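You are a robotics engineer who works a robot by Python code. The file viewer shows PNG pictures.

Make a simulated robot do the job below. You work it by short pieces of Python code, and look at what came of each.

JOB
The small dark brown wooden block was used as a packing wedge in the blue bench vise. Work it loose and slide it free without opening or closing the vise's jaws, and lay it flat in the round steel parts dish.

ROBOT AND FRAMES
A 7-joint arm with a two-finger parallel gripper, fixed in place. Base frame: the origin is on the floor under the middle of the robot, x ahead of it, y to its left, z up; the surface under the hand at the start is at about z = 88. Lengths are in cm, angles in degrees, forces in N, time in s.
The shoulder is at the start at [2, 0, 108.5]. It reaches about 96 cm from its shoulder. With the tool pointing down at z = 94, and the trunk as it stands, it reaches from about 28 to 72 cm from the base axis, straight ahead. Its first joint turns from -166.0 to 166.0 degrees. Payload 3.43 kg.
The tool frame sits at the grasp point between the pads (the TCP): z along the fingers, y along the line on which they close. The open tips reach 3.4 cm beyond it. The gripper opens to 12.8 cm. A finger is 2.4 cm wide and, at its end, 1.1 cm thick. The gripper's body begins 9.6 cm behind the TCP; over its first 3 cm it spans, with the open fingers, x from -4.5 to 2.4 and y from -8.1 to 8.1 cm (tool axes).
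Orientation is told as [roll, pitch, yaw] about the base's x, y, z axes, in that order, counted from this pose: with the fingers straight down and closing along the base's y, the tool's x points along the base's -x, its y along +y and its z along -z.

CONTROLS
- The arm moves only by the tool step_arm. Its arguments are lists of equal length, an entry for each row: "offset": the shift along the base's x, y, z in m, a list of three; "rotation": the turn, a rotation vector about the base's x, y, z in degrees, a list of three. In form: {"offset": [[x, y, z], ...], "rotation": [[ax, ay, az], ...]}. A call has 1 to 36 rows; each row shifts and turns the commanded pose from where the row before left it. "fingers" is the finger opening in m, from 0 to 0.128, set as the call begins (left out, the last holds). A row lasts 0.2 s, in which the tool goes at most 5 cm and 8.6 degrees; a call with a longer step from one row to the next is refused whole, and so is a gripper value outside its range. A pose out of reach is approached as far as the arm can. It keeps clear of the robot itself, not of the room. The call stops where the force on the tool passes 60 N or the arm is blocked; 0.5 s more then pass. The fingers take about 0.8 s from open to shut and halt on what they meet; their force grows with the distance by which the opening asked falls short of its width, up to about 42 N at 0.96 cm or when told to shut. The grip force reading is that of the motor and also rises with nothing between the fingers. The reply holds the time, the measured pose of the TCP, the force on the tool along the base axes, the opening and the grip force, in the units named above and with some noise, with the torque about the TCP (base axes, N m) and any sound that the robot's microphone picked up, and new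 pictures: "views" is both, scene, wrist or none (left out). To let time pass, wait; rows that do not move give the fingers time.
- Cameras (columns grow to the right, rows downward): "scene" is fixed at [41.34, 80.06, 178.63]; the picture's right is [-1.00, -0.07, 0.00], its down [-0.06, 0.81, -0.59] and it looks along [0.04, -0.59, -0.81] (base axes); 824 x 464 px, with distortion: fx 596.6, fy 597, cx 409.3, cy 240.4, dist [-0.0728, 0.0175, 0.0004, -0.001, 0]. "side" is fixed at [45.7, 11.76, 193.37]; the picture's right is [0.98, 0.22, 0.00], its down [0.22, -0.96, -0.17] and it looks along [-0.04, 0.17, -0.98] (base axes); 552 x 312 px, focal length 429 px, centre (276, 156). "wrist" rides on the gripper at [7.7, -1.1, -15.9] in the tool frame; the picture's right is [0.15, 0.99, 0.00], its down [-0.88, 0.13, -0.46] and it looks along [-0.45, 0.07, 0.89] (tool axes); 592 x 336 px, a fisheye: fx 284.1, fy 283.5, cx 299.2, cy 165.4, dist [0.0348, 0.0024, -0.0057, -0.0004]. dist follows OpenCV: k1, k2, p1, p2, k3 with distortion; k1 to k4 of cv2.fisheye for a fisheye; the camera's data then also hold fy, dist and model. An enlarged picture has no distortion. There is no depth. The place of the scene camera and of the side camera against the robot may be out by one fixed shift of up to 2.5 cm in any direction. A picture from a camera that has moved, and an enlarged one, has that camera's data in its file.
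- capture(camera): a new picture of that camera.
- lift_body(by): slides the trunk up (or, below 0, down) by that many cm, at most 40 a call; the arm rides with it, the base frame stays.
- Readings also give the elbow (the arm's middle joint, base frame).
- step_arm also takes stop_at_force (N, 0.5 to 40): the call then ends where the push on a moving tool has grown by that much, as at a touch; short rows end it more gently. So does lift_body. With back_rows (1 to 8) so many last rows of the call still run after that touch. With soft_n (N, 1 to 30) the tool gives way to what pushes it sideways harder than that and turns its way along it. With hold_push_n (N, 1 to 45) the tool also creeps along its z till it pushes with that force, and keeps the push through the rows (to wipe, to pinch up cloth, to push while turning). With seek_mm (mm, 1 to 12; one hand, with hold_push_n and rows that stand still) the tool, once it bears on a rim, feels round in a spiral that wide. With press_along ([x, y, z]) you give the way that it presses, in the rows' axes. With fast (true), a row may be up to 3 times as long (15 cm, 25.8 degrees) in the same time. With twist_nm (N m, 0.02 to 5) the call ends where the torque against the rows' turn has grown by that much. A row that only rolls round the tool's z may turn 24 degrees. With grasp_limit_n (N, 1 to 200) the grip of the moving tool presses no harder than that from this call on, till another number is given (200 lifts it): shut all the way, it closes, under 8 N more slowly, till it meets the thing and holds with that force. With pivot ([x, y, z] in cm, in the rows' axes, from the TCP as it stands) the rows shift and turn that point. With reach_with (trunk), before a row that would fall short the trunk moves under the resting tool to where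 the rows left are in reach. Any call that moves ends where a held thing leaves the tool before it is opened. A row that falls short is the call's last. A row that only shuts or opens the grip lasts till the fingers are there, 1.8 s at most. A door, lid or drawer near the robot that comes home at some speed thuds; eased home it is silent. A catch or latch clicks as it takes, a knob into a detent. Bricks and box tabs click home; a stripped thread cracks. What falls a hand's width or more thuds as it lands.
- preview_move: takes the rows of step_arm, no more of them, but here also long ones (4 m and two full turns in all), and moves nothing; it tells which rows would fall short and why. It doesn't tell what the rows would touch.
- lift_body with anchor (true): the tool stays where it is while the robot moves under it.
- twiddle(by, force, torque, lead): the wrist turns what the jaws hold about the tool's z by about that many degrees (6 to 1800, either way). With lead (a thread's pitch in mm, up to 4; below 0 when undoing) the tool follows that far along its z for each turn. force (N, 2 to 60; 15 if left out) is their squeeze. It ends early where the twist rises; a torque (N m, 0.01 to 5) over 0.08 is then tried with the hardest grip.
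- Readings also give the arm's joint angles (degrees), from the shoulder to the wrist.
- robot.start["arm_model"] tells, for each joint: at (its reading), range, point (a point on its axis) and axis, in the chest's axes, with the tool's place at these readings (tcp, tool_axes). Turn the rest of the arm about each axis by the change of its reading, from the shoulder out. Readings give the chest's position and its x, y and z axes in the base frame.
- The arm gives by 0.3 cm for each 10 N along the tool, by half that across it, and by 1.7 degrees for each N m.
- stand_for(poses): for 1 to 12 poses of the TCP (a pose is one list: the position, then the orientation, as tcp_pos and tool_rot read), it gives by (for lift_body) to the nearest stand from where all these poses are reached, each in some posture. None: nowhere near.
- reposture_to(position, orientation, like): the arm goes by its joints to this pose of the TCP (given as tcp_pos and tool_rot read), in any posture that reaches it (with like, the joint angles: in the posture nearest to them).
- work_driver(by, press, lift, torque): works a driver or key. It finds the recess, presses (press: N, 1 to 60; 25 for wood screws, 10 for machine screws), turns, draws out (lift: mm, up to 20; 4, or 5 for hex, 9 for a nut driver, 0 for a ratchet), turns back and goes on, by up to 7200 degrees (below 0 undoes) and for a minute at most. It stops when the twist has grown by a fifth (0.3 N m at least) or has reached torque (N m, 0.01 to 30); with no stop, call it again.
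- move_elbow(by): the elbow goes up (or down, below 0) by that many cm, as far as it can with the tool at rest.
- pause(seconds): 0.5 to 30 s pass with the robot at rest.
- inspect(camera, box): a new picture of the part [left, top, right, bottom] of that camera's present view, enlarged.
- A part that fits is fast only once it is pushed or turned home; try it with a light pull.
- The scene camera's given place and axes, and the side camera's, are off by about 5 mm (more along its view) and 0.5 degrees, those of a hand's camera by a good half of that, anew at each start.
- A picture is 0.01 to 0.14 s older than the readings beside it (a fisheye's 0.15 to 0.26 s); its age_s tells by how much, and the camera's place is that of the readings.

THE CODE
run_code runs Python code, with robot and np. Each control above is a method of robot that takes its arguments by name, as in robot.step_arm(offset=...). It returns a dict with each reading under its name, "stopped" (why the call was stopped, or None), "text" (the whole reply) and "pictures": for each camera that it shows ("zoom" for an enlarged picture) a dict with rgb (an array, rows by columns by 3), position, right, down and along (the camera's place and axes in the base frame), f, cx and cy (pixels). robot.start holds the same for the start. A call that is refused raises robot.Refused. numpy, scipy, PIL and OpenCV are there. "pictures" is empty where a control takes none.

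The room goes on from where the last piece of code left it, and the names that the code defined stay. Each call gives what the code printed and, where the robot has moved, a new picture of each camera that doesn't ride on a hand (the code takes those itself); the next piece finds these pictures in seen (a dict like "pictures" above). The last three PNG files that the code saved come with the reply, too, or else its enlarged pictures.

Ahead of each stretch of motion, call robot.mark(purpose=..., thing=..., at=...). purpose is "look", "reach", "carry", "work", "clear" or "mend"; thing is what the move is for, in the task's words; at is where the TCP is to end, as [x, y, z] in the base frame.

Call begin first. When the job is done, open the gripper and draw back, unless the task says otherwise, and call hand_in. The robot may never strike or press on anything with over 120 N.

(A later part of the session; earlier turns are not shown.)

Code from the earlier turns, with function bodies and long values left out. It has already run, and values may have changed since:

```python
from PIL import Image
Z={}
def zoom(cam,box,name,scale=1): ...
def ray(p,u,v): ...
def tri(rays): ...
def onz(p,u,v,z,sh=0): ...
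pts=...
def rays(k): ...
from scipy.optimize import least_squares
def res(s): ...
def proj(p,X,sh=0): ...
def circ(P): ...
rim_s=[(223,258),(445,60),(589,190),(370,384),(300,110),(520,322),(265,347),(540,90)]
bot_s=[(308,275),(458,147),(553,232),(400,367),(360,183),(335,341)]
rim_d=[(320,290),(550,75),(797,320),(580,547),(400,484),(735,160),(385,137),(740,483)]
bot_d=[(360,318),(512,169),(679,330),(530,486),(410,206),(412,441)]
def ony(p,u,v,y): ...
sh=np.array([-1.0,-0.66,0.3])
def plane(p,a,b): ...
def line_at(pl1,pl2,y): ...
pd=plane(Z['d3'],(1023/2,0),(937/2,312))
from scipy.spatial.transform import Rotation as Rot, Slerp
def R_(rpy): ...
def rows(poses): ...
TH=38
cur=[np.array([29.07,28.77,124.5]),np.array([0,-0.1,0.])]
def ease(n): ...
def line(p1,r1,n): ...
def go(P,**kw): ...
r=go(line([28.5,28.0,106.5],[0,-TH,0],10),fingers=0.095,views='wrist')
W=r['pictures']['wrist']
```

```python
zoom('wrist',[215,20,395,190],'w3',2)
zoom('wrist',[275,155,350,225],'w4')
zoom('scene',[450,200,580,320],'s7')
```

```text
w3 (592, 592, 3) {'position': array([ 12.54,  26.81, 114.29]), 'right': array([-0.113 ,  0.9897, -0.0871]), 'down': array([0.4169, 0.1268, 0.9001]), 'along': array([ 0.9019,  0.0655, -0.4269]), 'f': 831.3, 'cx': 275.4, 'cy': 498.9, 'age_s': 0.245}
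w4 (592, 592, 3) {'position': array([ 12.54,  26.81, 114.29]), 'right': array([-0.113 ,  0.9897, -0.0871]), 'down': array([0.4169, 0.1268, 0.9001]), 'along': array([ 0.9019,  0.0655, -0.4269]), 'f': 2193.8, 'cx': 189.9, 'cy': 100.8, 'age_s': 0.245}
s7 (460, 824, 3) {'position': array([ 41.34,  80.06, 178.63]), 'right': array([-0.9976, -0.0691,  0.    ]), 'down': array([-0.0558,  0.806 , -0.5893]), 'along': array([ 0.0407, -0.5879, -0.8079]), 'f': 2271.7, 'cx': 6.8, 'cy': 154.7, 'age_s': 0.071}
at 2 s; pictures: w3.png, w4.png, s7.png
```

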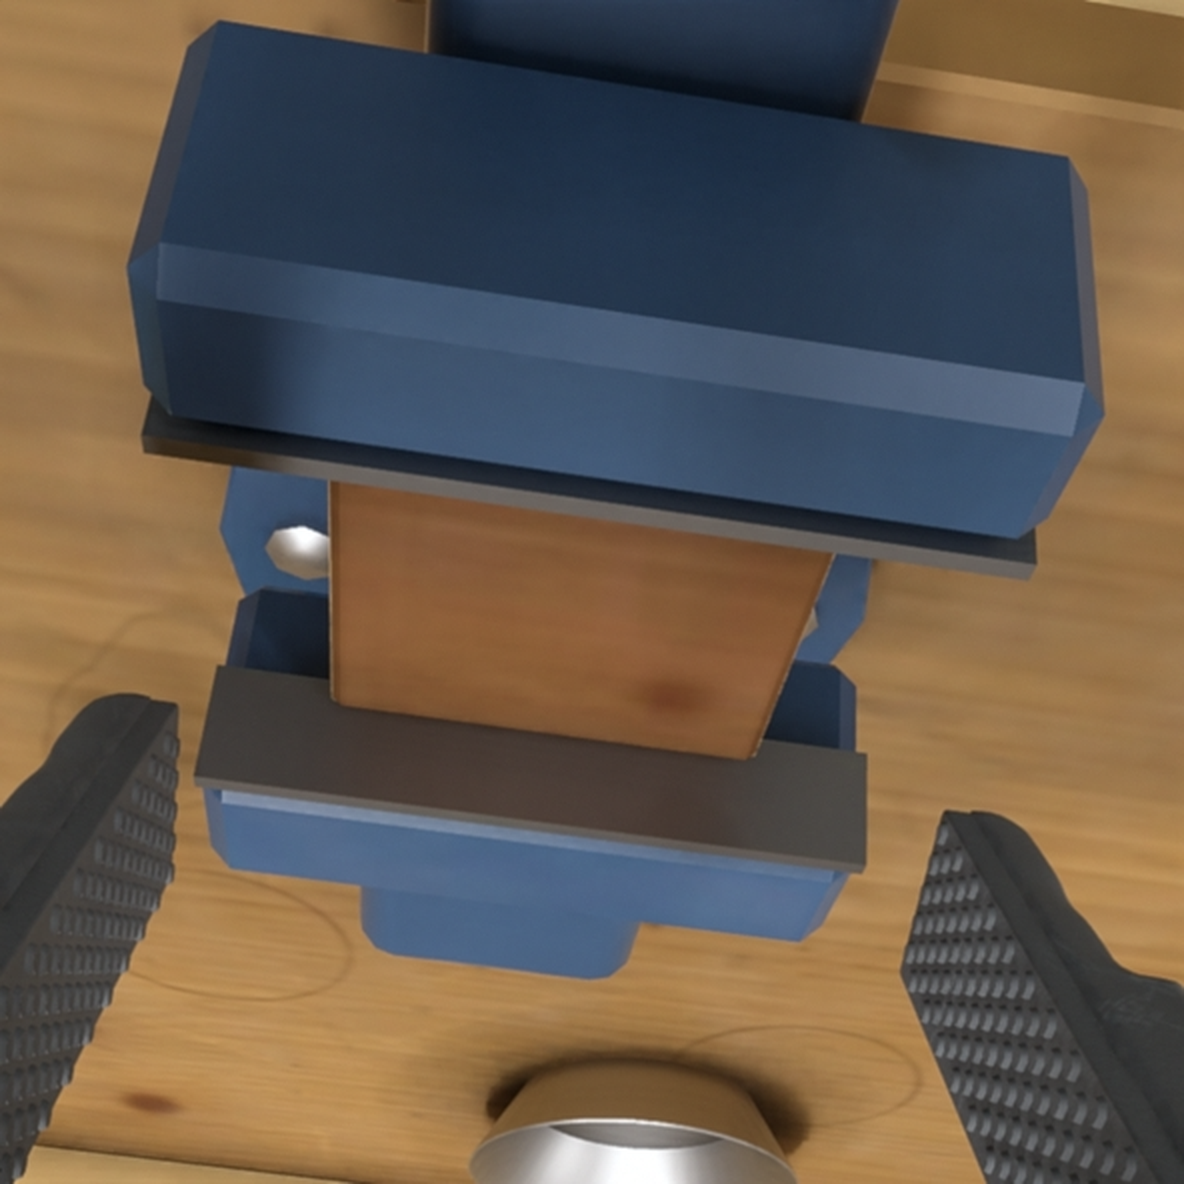

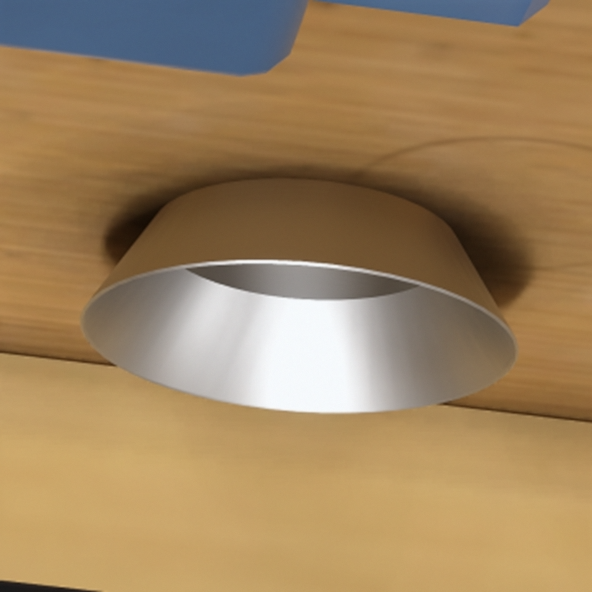

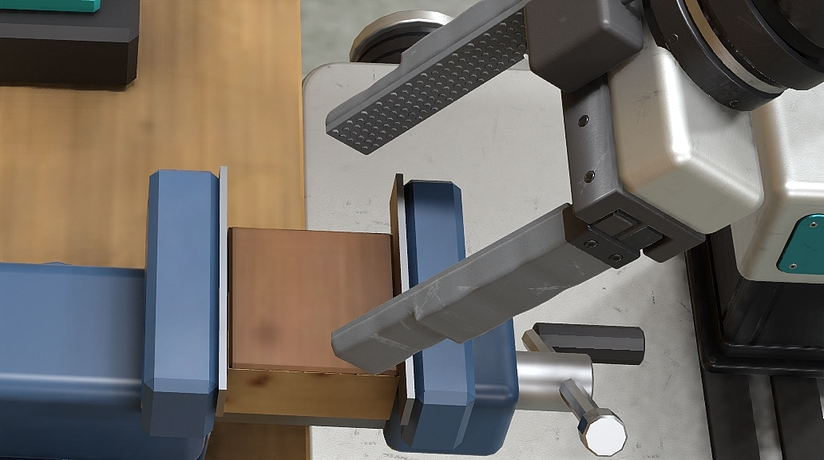

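```python
obs=[]
for k,(s,d,w) in pts.items():
    obs.append((k,'s1',s));obs.append((k,'d1',(d[0]/2,d[1]/2)))
    if w: obs.append((k,'w1',(w[0]/2,w[1]/2)))
for k,q in {'A':(332,703),'B':(752,759),'F-':(195,781),'F+':(865,868),'M-':(143,443),'M+':(1033,570)}.items(): obs.append((k,'w3',(q[0]/2,q[1]/2)))
T1=(np.array(r['tcp_pos']),R_(r['tool_rot']))
fobs=[(T1,(1,-4.75),'w3',(89,352.5)),(T1,(-1,-4.75),'w3',(86.5,434)),(T1,(1,4.75),'w3',(472,406)),(T1,(-1,4.75),'w3',(451,484)),(T1,(1,-4.75),'s7',(366,155)),(T1,(-1,-4.75),'s7',(327,133))]
cobs=[('rim','s2',q) for q in rim_s]+[('bot','s2',q) for q in bot_s]+[('rim','d2',(q[0]/2,q[1]/2)) for q in rim_d]+[('bot','d2',(q[0]/2,q[1]/2)) for q in bot_d]
cobs+=[('rim','w4',q) for q in [(82,322),(280,261),(517,352),(330,413),(186,266),(420,283),(115,366),(443,404)]]+[('bot','w4',q) for q in [(188,270),(330,300),(416,288),(250,292)]]
keys=list(pts)
def cam(name,x):
    p=dict(Z[name]);i='sdw'.index(name[0]);dt=x[3+6*i:6+6*i];dr=x[6+6*i:9+6*i]
    M=np.array([p['right'],p['down'],p['along']]).T
    p['position']=p['position']+M@dt+(x[:3] if i<2 else 0)
    M=M@Rot.from_rotvec(dr,degrees=True).as_matrix();p['right'],p['down'],p['along']=M.T
    return p
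def perp(p,q,X):
    o,d=ray(p,*q);return np.cross(d,X-o)
def BA(x):
    out=list(x[:3]/1.5)
    for i,(a,b) in enumerate([(0.4,0.4),(0.4,0.4),(0.2,0.25)]):
        out+=list(x[3+6*i:6+6*i]/np.array([a,a,a*1.6]))+list(x[6+6*i:9+6*i]/b)
    C={n:cam(n,x) for n in Z}
    P=x[28:].reshape(-1,3)
    for k,n,q in obs: out+=list(perp(C[n],q,P[keys.index(k)])/0.06)
    for T,(sx,y),n,q in fobs: out+=list(perp(C[n],q,T[0]+T[1].apply([sx*x[27],y,3.4]))/0.08)
    cx,cy,zb,zr,rb,rr=x[21:27]
    for t,n,q in cobs:
        X=onz(C[n],*q,zr if t=='rim' else zb);out.append((np.hypot(X[0]-cx,X[1]-cy)-(rr if t=='rim' else rb))/(0.25 if n=='w4' else 0.1))
    out.append((x[27]-1.15)/0.1)
    return np.array(out)
x0=np.r_[np.zeros(21),78,35.8,88.2,91,4.7,7,1.15,np.concatenate([tri(rays(k)[:2])[0] for k in keys])]
B_=least_squares(BA,x0);x=B_.x
sd=np.sqrt(np.diag(np.linalg.inv(B_.jac.T@B_.jac)))
print(x[:21].round(2));print('dish',x[21:28].round(2),sd[21:28].round(2));print(np.abs(B_.fun).max(),B_.cost)
for k,P,s in zip(keys,x[28:].reshape(-1,3),sd[28:].reshape(-1,3)): print(k,P.round(2),s.round(2))
c=cam('s1',x);Pb=x[28:].reshape(-1,3)
print('bottom',ony(c,285,353,Pb[1][1]),ony(c,490,361,Pb[3][1]))
# finger profile in the tool frame
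c=cam('s7',x)
for q in [(331,333),(380,373),(440,343),(462,343),(607,266),(567,204),(410,292)]:
    X=ony(c,*q,27.98+4.75+(1.0 if q[0] in (380,440,462,607) else 0));print(q,T1[1].inv().apply(X-T1[0]).round(2))
```

```text
[-1.19  0.41 11.6   0.3  -0.33 -1.81 -2.34  0.6  -1.67  0.2   0.13 -0.21
 -1.36 -1.59  1.69 -0.22  4.99 -5.56  6.97  0.19  1.32]
dish [80.59 35.49 81.84 86.34  5.47  7.84 -0.83] [0.33 0.15 0.2  0.17 0.04 0.05 0.03]
27.864290300536453 2021.7116457220575
A [ 32.05  23.95 101.56] [0.07 0.06 0.09]
B [ 32.08  31.45 101.64] [0.07 0.06 0.08]
C [ 24.56  23.94 102.28] [0.07 0.07 0.15]
D [ 24.52  31.48 102.31] [0.08 0.07 0.15]
F- [ 32.56  21.79 103.3 ] [0.07 0.06 0.08]
F+ [ 32.59  33.57 103.45] [0.07 0.06 0.08]
M- [ 24.56  21.92 104.19] [0.06 0.06 0.09]
M+ [ 24.62  33.66 104.37] [0.06 0.06 0.09]
bottom [31.52126145 31.45075544 97.31012291] [24.10666566 31.47879065 98.16753348]
(331, 333) [0.57 4.75 1.19]
(380, 373) [-2.03  5.74  1.58]
(440, 343) [-1.78  5.74  5.17]
(462, 343) [-2.37  5.74  5.84]
(607, 266) [-1.51  5.75 13.96]
(567, 204) [ 1.74  4.76 14.72]
(410, 292) [0.86 4.76 5.93]
at 2 s; pictures: none, as the robot has not moved
```

```python
H=Rot.from_matrix(np.diag([-1.,1,-1]))
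T1=(np.array(r['tcp_pos']),R_(r['tool_rot'])*H)
fobs=[(T1,)+f[1:] for f in fobs]
B_=least_squares(BA,x0);x=B_.x
sd=np.sqrt(np.diag(np.linalg.inv(B_.jac.T@B_.jac)))
print(x[:21].round(2));print('dish',x[21:28].round(2),sd[21:28].round(2));print(np.abs(B_.fun).max(),B_.cost)
for k,P,s in zip(keys,x[28:].reshape(-1,3),sd[28:].reshape(-1,3)): print(k,P.round(2),s.round(2))
c=cam('s1',x);Pb=x[28:].reshape(-1,3)
print('bottom',ony(c,285,353,Pb[1][1]),ony(c,490,361,Pb[3][1]))
c=cam('s7',x)
for q in [(331,333),(380,373),(440,343),(462,343),(607,266),(567,204),(410,292)]:
    X=ony(c,*q,27.98+4.75+(1.0 if q[0] in (380,440,462,607) else 0));print(q,T1[1].inv().apply(X-T1[0]).round(2))
```

```text
[-1.09 -0.44  0.7   0.14  0.02 -0.22  0.08 -0.31  0.73  0.05  0.1  -0.02
 -0.12 -0.15 -0.16  0.04  0.26 -0.29  0.24 -0.13 -0.04]
dish [78.02 35.6  87.92 91.26  4.8   6.98  1.1 ] [0.3  0.14 0.15 0.13 0.04 0.05 0.03]
1.8168431089962924 13.861209008048723
A [34.93 24.45 99.13] [0.07 0.05 0.08]
B [34.92 31.39 99.08] [0.07 0.06 0.08]
C [28.08 24.36 99.04] [0.07 0.07 0.14]
D [28.02 31.36 99.01] [0.07 0.07 0.14]
F- [ 35.34  22.44 100.71] [0.07 0.06 0.08]
F+ [ 35.3   33.38 100.66] [0.07 0.06 0.08]
M- [ 27.86  22.43 100.71] [0.06 0.06 0.09]
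M+ [ 27.84  33.35 100.66] [0.06 0.06 0.08]
bottom [34.86317991 31.39108699 95.34953547] [28.05672682 31.36202993 95.42449532]
(331, 333) [-0.95  4.75  3.63]
(380, 373) [1.33 5.74 3.32]
(440, 343) [1.41 5.74 0.21]
(462, 343) [ 2.01  5.74 -0.35]
(607, 266) [ 1.94  5.74 -7.46]
(567, 204) [-0.87  4.76 -8.2 ]
(410, 292) [-0.82  4.75 -0.47]
at 2 s; pictures: none, as the robot has not moved
```

```python
robot.mark(purpose='reach',thing='small dark brown wooden block',at=[31.4,27.92,99.55])
r=go(line([31.4,27.92,99.55],[0,-TH,0],7),views='wrist')
Image.fromarray(r['pictures']['wrist']['rgb']).resize((1184,672),Image.LANCZOS).save('w.png')
if not r['stopped'] and np.linalg.norm(r['force'])<3:
    r=robot.step_arm(offset=[[0,0,0]],rotation=[[0,0,0]],fingers=0.0,views='wrist');print(r['text'])
    Image.fromarray(r['pictures']['wrist']['rgb']).resize((1184,672),Image.LANCZOS).save('w.png')
RG=r
zoom('scene',[440,225,560,335],'s8')
zoom('wrist',[215,50,395,220],'w5',2)
```

```text
t: 4.2
tcp_pos: [31.3, 27.97, 99.53]
tool_rot: [0.4, -37.8, -0.4]
force: [0.0, 0.7, 0.5]
ft_torque: [0.04, -0.01, 0.0]
finger_gap: 9.5
grip_force: 0.1
joint angles: [-41.1, 4.6, 23.0, 136.5, -63.9, 39.8, 115.5]
elbow: [5.8, 5.22, 143.99]
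joints allow a turn about the tool's z of: [50.0, -290.0]
trunk travel left (down, up): [-14.9, 17.6]
chest position: [-0.02, -0.01, 108.5]
chest axes: [[1.0, 0.0, 0.0], [0.0, 1.0, 0.0], [0.0, 0.0, 1.0]]
t: 5.3
tcp_pos: [31.31, 27.96, 99.53]
tool_rot: [-0.1, -37.8, 0.0]
force: [0.4, -0.3, -0.2]
mean force: [0.25, -0.17, 0.04]
ft_torque: [-0.02, 0.0, 0.0]
finger_gap: 6.94
grip_force: 41.9
joint angles: [-41.2, 4.7, 23.0, 136.3, -63.8, 40.1, 115.2]
elbow: [5.65, 5.28, 144.04]
joints allow a turn about the tool's z of: [50.0, -290.0]
trunk travel left (down, up): [-14.9, 17.6]
chest position: [-0.02, -0.01, 108.5]
chest axes: [[1.0, 0.0, 0.0], [0.0, 1.0, 0.0], [0.0, 0.0, 1.0]]
s8 (460, 824, 3) {'position': array([ 41.34,  80.06, 178.63]), 'right': array([-0.9976, -0.0691,  0.    ]), 'down': array([-0.0558,  0.806 , -0.5893]), 'along': array([ 0.0407, -0.5879, -0.8079]), 'f': 2480.0, 'cx': 32.7, 'cy': 64.3, 'age_s': 0.061}
w5 (592, 592, 3) {'position': array([ 15.53,  26.8 , 107.19]), 'right': array([-0.1124,  0.9894, -0.0918]), 'down': array([0.4179, 0.1309, 0.899 ]), 'along': array([ 0.9015,  0.0627, -0.4281]), 'f': 859.3, 'cx': 275.5, 'cy': 400.2, 'age_s': 0.236}
at 5 s; pictures: scene, side, w.png, s8.png, w5.png
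```

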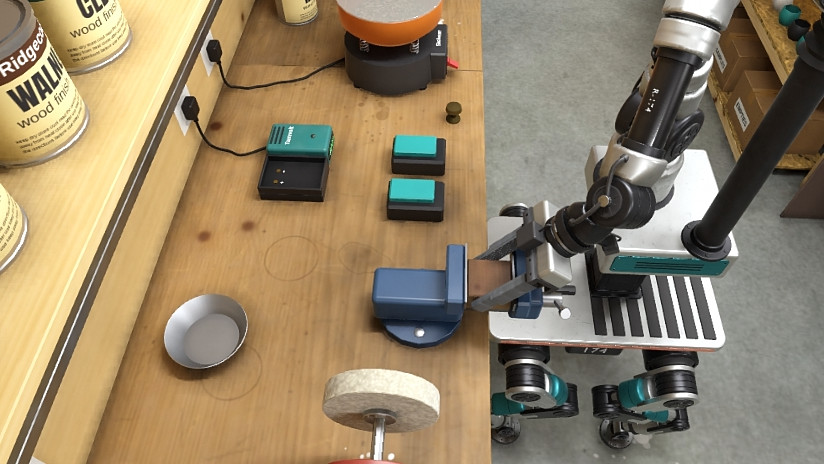

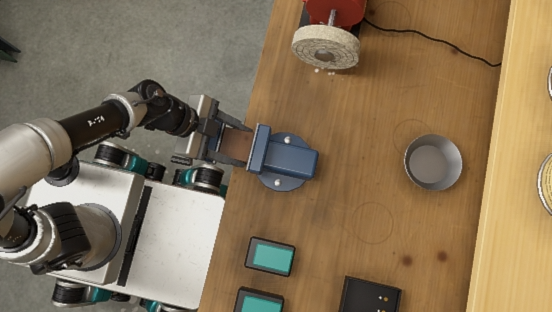

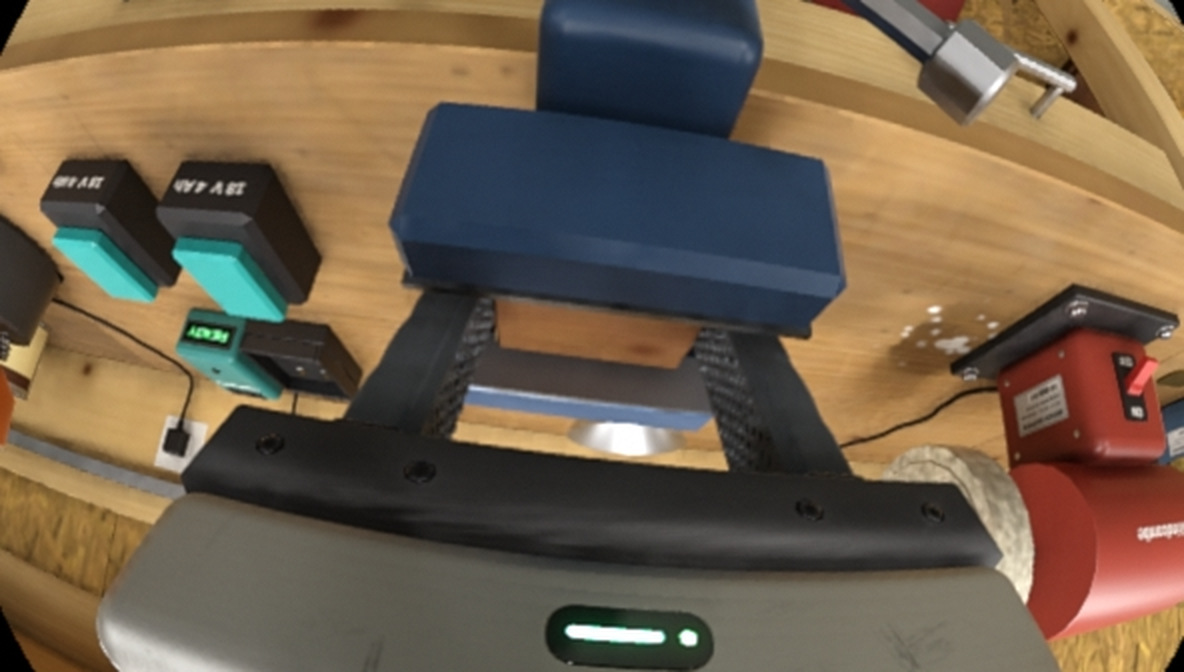

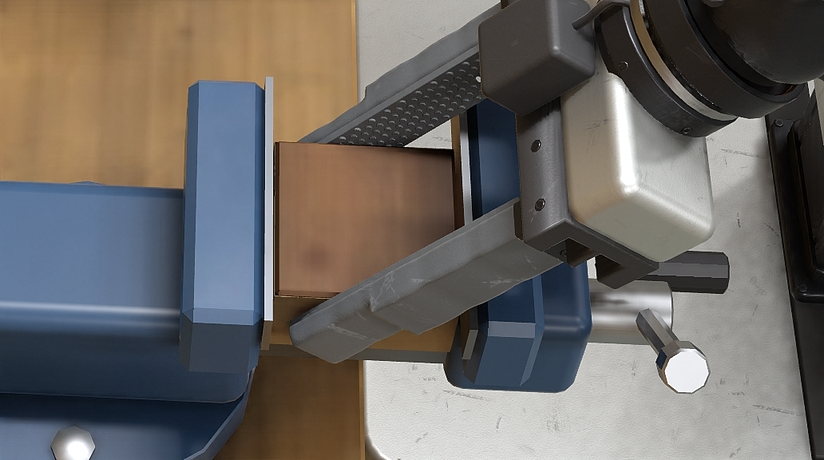

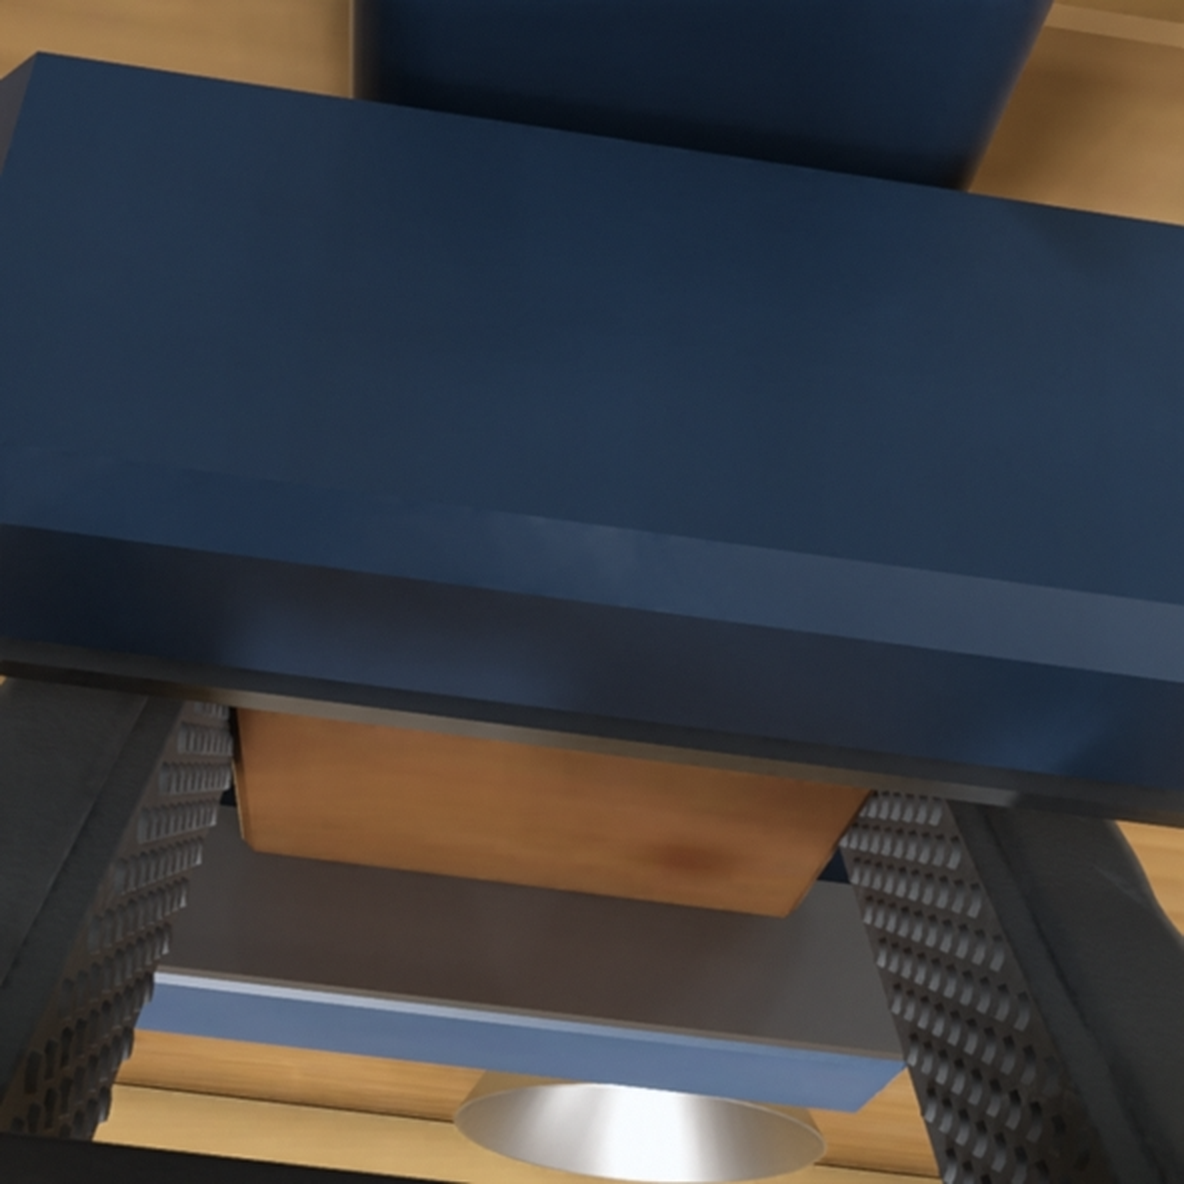

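```python
robot.mark(purpose='work',thing='small dark brown wooden block',at=[31.4,27.92,101.2])
def rock(dz,n,amp,cycles=1):
    piv=cur[0]+np.array([0.2,0,-2.3]);P=[(cur[0].copy(),cur[1].copy())]
    for i in range(1,n+1):
        Q=Rot.from_euler('x',amp*np.sin(2*np.pi*cycles*i/n),degrees=True)
        P.append((piv+[0,0,dz*i/n]+Q.apply(cur[0]-piv),(Q*R_(cur[1])).as_euler('xyz',degrees=True)))
    return P
r=go(rock(1.6,8,2.0),stop_at_force=32,views='wrist')
zoom('scene',[440,225,560,335],'s9')
zoom('wrist',[215,50,395,220],'w6',2)
```

```text
t: 7.3
tcp_pos: [31.4, 27.96, 101.0]
tool_rot: [-0.2, -37.7, 0.1]
force: [-0.1, -0.2, -1.0]
ft_torque: [-0.01, -0.01, 0.0]
finger_gap: 6.94
grip_force: 42.2
joint angles: [-40.7, 2.6, 23.2, 135.2, -59.7, 40.9, 110.1]
elbow: [4.74, 4.33, 144.56]
joints allow a turn about the tool's z of: [60.0, -280.0]
trunk travel left (down, up): [-14.9, 17.6]
chest position: [-0.02, -0.01, 108.5]
chest axes: [[1.0, 0.0, 0.0], [0.0, 1.0, 0.0], [0.0, 0.0, 1.0]]
s9 (460, 824, 3) {'position': array([ 41.34,  80.06, 178.63]), 'right': array([-0.9976, -0.0691,  0.    ]), 'down': array([-0.0558,  0.806 , -0.5893]), 'along': array([ 0.0407, -0.5879, -0.8079]), 'f': 2480.0, 'cx': 32.7, 'cy': 64.3, 'age_s': 0.06}
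w6 (592, 592, 3) {'position': array([ 15.56,  26.85, 108.87]), 'right': array([-0.1139,  0.989 , -0.0935]), 'down': array([0.418 , 0.1332, 0.8987]), 'along': array([ 0.9013,  0.0633, -0.4286]), 'f': 859.3, 'cx': 275.5, 'cy': 400.2, 'age_s': 0.234}
at 7 s; pictures: scene, side, s9.png, w6.png
```

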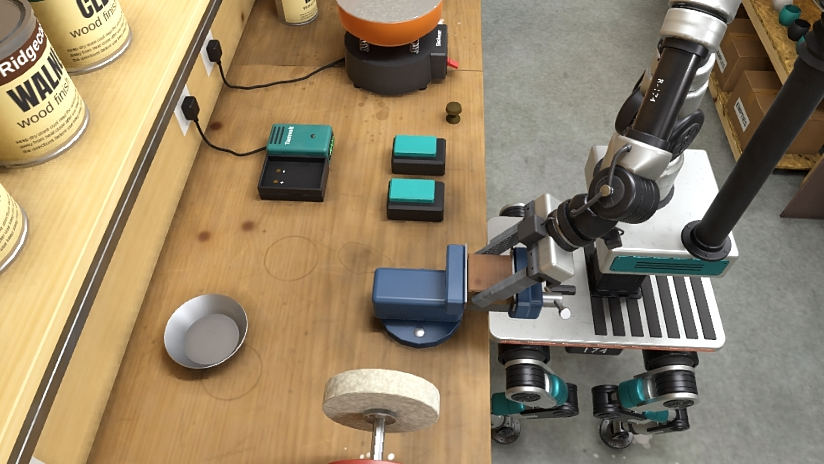

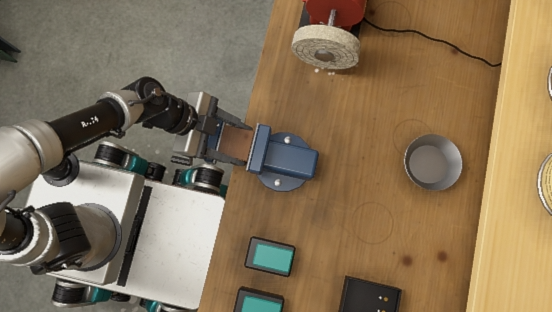

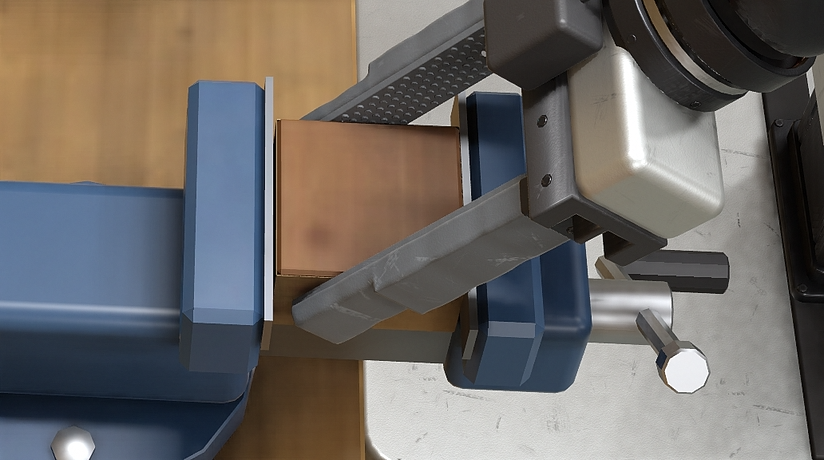

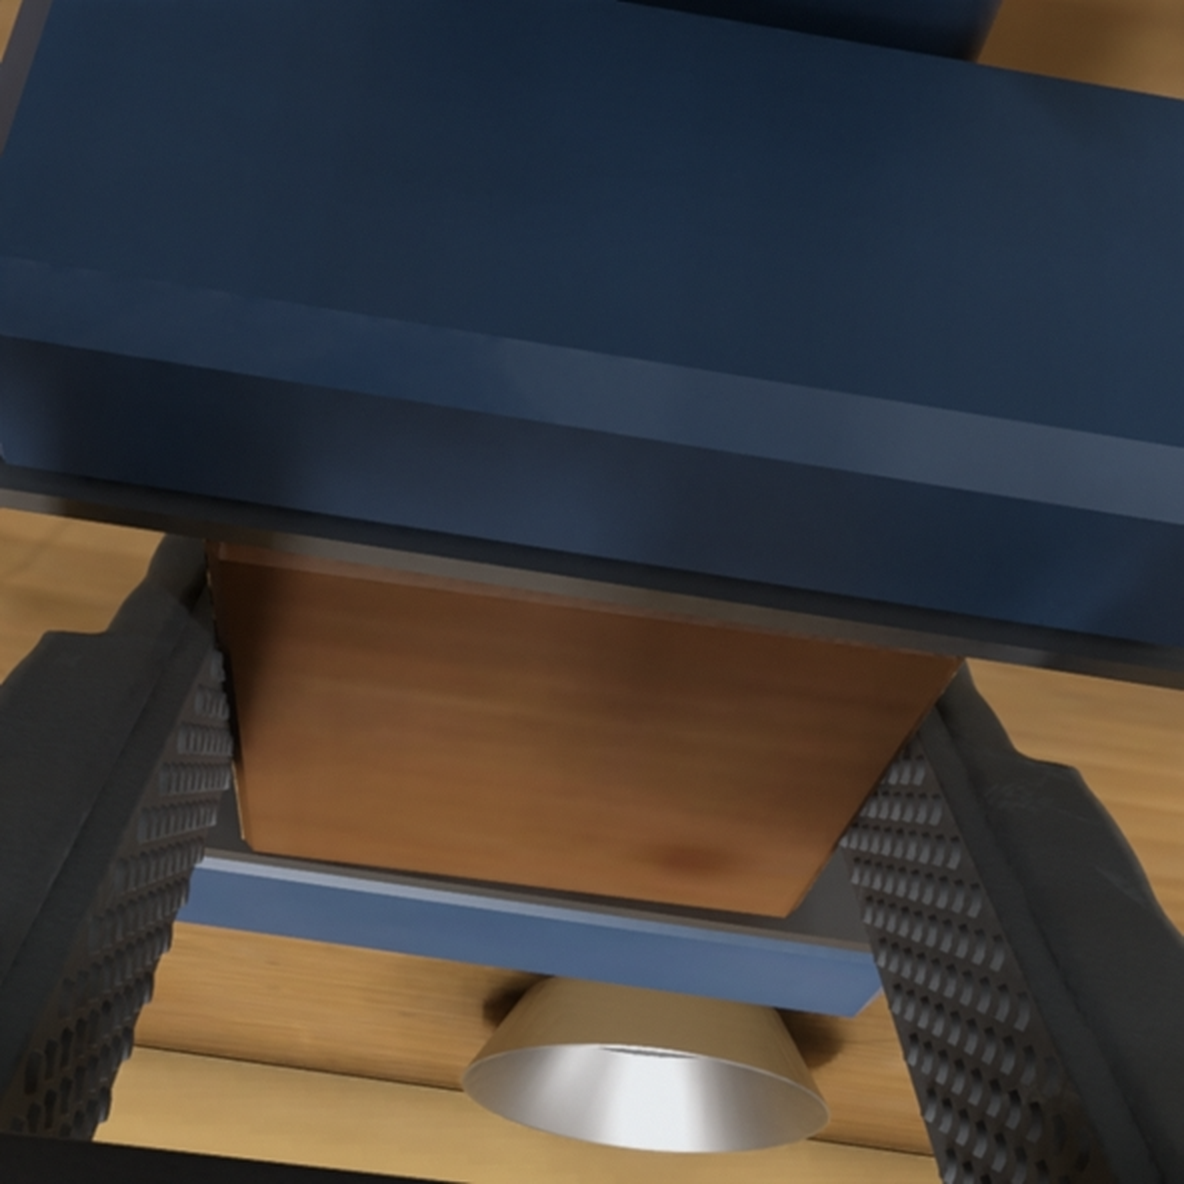

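```python
robot.mark(purpose='work',thing='small dark brown wooden block',at=[31.4,27.92,105.6])
P=[(cur[0]+np.array([0,0,1])*(105.6-cur[0][2])*i/9,cur[1].copy()) for i in range(10)]
r=go(P,stop_at_force=20)
if not r['stopped'] and r['finger_gap']>6.8 and r['tcp_pos'][2]>105.2:
    C=np.array([cur[0],[33,28.1,111.5],[70,34,110],[77.7,35.5,97.8]])
    P=[]
    for s in ease(18):
        p=(1-s)**3*C[0]+3*s*(1-s)**2*C[1]+3*s*s*(1-s)*C[2]+s**3*C[3]
        P.append((p,np.array([0,-TH,24*(p[0]-C[0][0])/(C[3][0]-C[0][0])])))
    print(np.array([p for p,_ in P]).round(1), np.linalg.norm(rows(P)['offset'],axis=1).max())
    pv=robot.preview_move(**rows(P))['text'];print(pv)
    if 'every row' in pv:
        robot.mark(purpose='carry',thing='small dark brown wooden block',at=[77.8,35.5,92.2])
        if np.linalg.norm(rows(P)['offset'],axis=1).max()>0.049:
            P=[]
            for s in ease(22):
                p=(1-s)**3*C[0]+3*s*(1-s)**2*C[1]+3*s*s*(1-s)*C[2]+s**3*C[3]
                P.append((p,np.array([0,-TH,24*(p[0]-C[0][0])/(C[3][0]-C[0][0])])))
        r=go(P,views='wrist')
        zoom('scene',[150,270,290,385],'s10')
        zoom('side',[380,120,475,205],'d10',2)
        zoom('wrist',[200,20,400,220],'w10',2)
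```

```text
t: 9.7
tcp_pos: [31.29, 27.8, 105.56]
tool_rot: [-0.2, -37.7, 0.1]
force: [0.7, 0.3, -0.7]
ft_torque: [-0.03, 0.01, 0.01]
finger_gap: 6.94
grip_force: 41.6
joint angles: [-40.2, -3.0, 22.8, 131.7, -49.6, 44.1, 97.9]
elbow: [2.25, 2.0, 144.53]
joints allow a turn about the tool's z of: [70.0, -270.0]
trunk travel left (down, up): [-14.9, 17.6]
chest position: [-0.02, -0.01, 108.5]
chest axes: [[1.0, 0.0, 0.0], [0.0, 1.0, 0.0], [0.0, 0.0, 1.0]]
[[ 31.4  27.9 105.6]
 [ 31.4  27.9 105.7]
 [ 31.6  28.  106.1]
 [ 32.2  28.  106.7]
 [ 33.3  28.2 107.4]
 [ 35.3  28.5 108. ]
 [ 38.2  29.  108.6]
 [ 42.2  29.6 108.9]
 [ 46.9  30.4 108.9]
 [ 52.3  31.2 108.5]
 [ 57.7  32.1 107.7]
 [ 62.9  33.  106.5]
 [ 67.4  33.7 105. ]
 [ 71.1  34.3 103.3]
 [ 73.9  34.8 101.6]
 [ 75.8  35.1 100.1]
 [ 76.9  35.4  98.9]
 [ 77.5  35.5  98.1]
 [ 77.7  35.5  97.8]] 0.05581953979252316
every row is in reach
t: 14.6
tcp_pos: [77.76, 35.59, 97.74]
tool_rot: [-0.4, -38.0, 24.1]
force: [-0.6, -0.9, -0.6]
ft_torque: [-0.03, -0.03, -0.01]
finger_gap: 6.94
grip_force: 42.3
joint angles: [-16.7, 63.1, 24.9, 43.0, -32.3, 40.0, 15.0]
elbow: [33.64, 11.23, 121.6]
joints allow a turn about the tool's z of: [180.0, -190.0]
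trunk travel left (down, up): [-14.9, 17.6]
chest position: [-0.01, 0.0, 108.5]
chest axes: [[1.0, 0.0, -0.0001], [0.0, 1.0, -0.0001], [0.0001, 0.0001, 1.0]]
s10 (460, 824, 3) {'position': array([ 41.34,  80.06, 178.63]), 'right': array([-0.9976, -0.0691,  0.    ]), 'down': array([-0.0558,  0.806 , -0.5893]), 'along': array([ 0.0407, -0.5879, -0.8079]), 'f': 2341.2, 'cx': 1163.4, 'cy': -116.4, 'age_s': 0.036}
d10 (312, 552, 3) {'position': array([ 45.7 ,  11.76, 193.37]), 'right': array([0.9754, 0.2202, 0.    ]), 'down': array([ 0.2169, -0.9607, -0.173 ]), 'along': array([-0.0381,  0.1688, -0.9849]), 'f': 1573.2, 'cx': -280.1, 'cy': 132.1, 'age_s': 0.084}
w10 (592, 592, 3) {'position': array([ 63.6 ,  28.09, 105.32]), 'right': array([-0.5073,  0.8567, -0.0936]), 'down': array([0.3208, 0.2884, 0.9022]), 'along': array([ 0.7999,  0.4277, -0.4211]), 'f': 742.3, 'cx': 293.3, 'cy': 436.6, 'age_s': 0.244}
at 15 s; pictures: scene, side, s10.png, d10.png, w10.png
```

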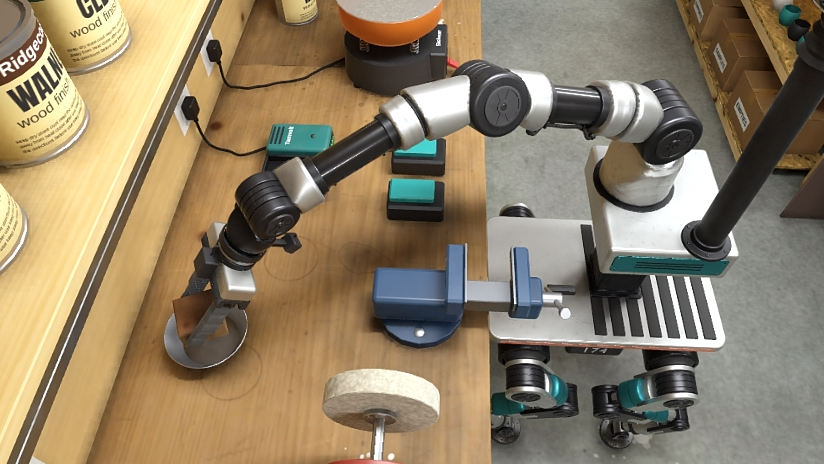

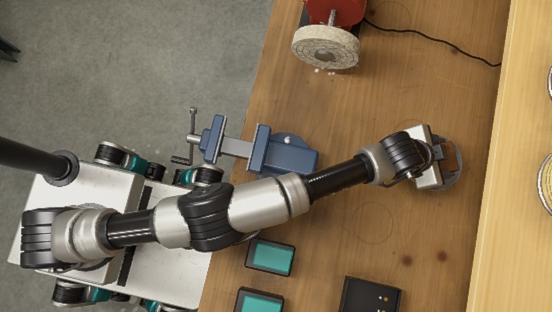

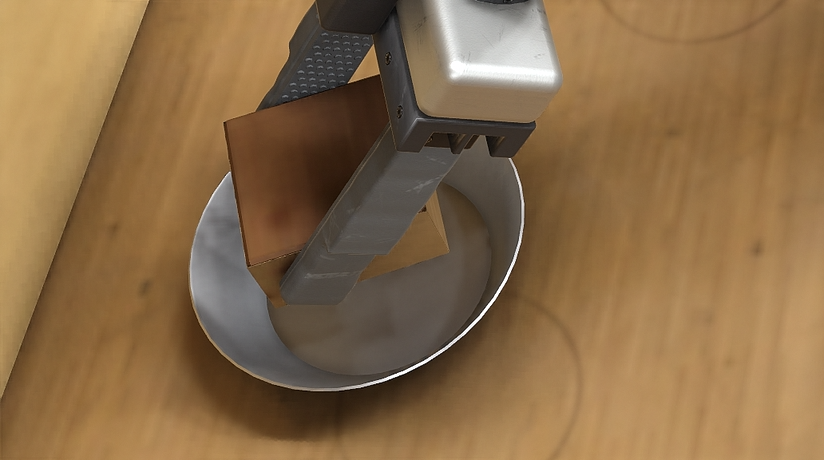

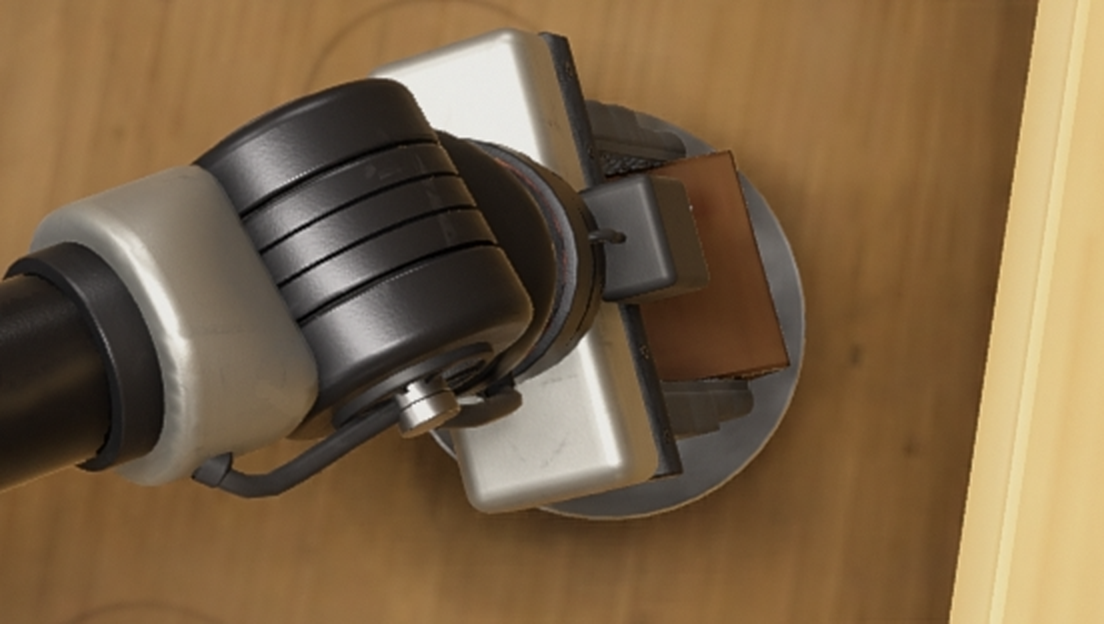

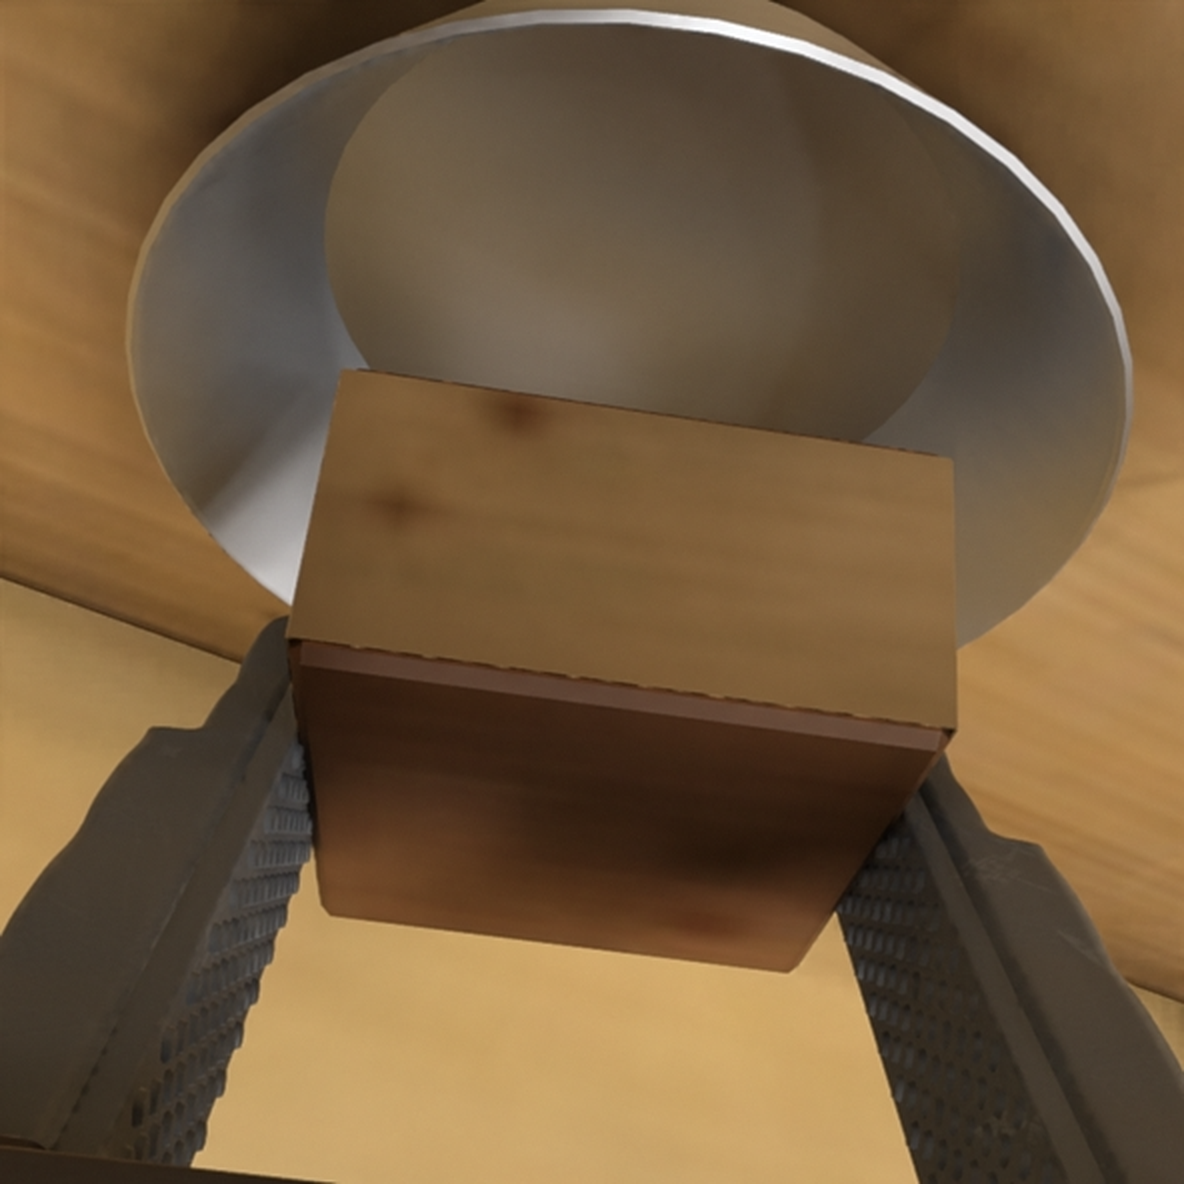

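```python
cobs+=[('rim','w10',(q[0]/2,q[1]/2)) for q in [(129,330),(600,15),(1129,385),(288,609),(960,646),(200,160),(1050,205),(900,85),(185,503),(1090,527),(350,57)]]
cobs+=[('bot','w10',(q[0]/2,q[1]/2)) for q in [(326,230),(370,368),(400,68),(865,440),(945,345)]]
bobs=[((-1,-1,-1),'w10',(171,184.5)),((-1,1,-1),'w10',(476.5,229.5)),((-1,-1,1),'w10',(143.5,319)),((-1,1,1),'w10',(478.5,364.5)),((1,-1,1),'w10',(161,452)),((1,1,1),'w10',(401,481)),
((1,-1,1),'s10',(224,122)),((1,1,1),'s10',(247,267)),((-1,1,-1),'s10',(449,252)),((1,1,1),'d10',(366,75.5)),((1,-1,1),'d10',(395,183.5))]
def BA2(y):
    x=y[:-9];c,e,h=y[-9:-6],y[-6:-3],y[-3:]
    out=list(BA(x))
    for s,n,q in bobs: out+=list(perp(cam(n,x),q,c+R_(e).apply(np.array(s)*h))/(0.04 if n[0]=='w' else 0.08))
    out.append((h[1]-3.49)/0.03)
    return np.array(out)
B2=least_squares(BA2,np.r_[x,78,35.6,95.4,0,0,24,3.45,3.49,1.8]);y=B2.x
print(B2.cost,np.abs(B2.fun).max());print('dish',y[21:27].round(2));print('block',y[-9:].round(2));print(cur)
```

```text
21.512834246202573 1.6736657647778954
dish [78.38 35.84 87.9  91.27  4.84  7.  ]
block [77.98 35.78 95.53 -0.41  0.32 24.32  3.5   3.53  1.81]
[array([77.7, 35.5, 97.8]), array([  0., -38.,  24.])]
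at 15 s; pictures: none, as the robot has not moved
```

```python
robot.mark(purpose='carry',thing='small dark brown wooden block',at=[78.1,35.56,92.1])
zs=[97.8-0.5*i for i in range(11)]+[92.55,92.38,92.25,92.13,92.02,91.92,91.82]
P=[]
for i,z in enumerate(zs):
    s=min(1,i/6)
    P.append((np.array([77.7+0.4*s,35.5+0.06*s,z]),np.array([0.2*s,-38-0.2*s,24])))
r=go(P,stop_at_force=4,views='wrist')
zoom('scene',[150,270,290,385],'s11')
zoom('wrist',[190,30,410,230],'w11',2)
```

```text
t: 17.6
tcp_pos: [77.97, 35.51, 92.9]
tool_rot: [0.3, -38.2, 23.7]
force: [-0.1, -0.4, 0.3]
ft_torque: [0.0, -0.03, -0.02]
finger_gap: 6.94
grip_force: 42.3
joint angles: [-16.7, 66.2, 23.3, 44.6, -32.5, 34.9, 16.1]
elbow: [34.1, 11.14, 120.02]
joints allow a turn about the tool's z of: [180.0, -200.0]
trunk travel left (down, up): [-14.9, 17.6]
chest position: [-0.02, -0.01, 108.5]
chest axes: [[1.0, 0.0, 0.0], [0.0, 1.0, 0.0], [0.0, 0.0, 1.0]]
stopped in row 12: the force on the tool changed by as much as was asked; the commanded pose now lies on the row's line, as far along as the tool got
s11 (460, 824, 3) {'position': array([ 41.34,  80.06, 178.63]), 'right': array([-0.9976, -0.0691,  0.    ]), 'down': array([-0.0558,  0.806 , -0.5893]), 'along': array([ 0.0407, -0.5879, -0.8079]), 'f': 2341.2, 'cx': 1163.4, 'cy': -116.4, 'age_s': 0.033}
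w11 (592, 592, 3) {'position': array([ 64.05,  27.86, 100.47]), 'right': array([-0.5071,  0.8574, -0.0878]), 'down': array([0.32  , 0.2819, 0.9044]), 'along': array([ 0.8003,  0.4306, -0.4174]), 'f': 676.7, 'cx': 293.4, 'cy': 396.3, 'age_s': 0.241}
at 18 s; pictures: scene, side, s11.png, w11.png
```

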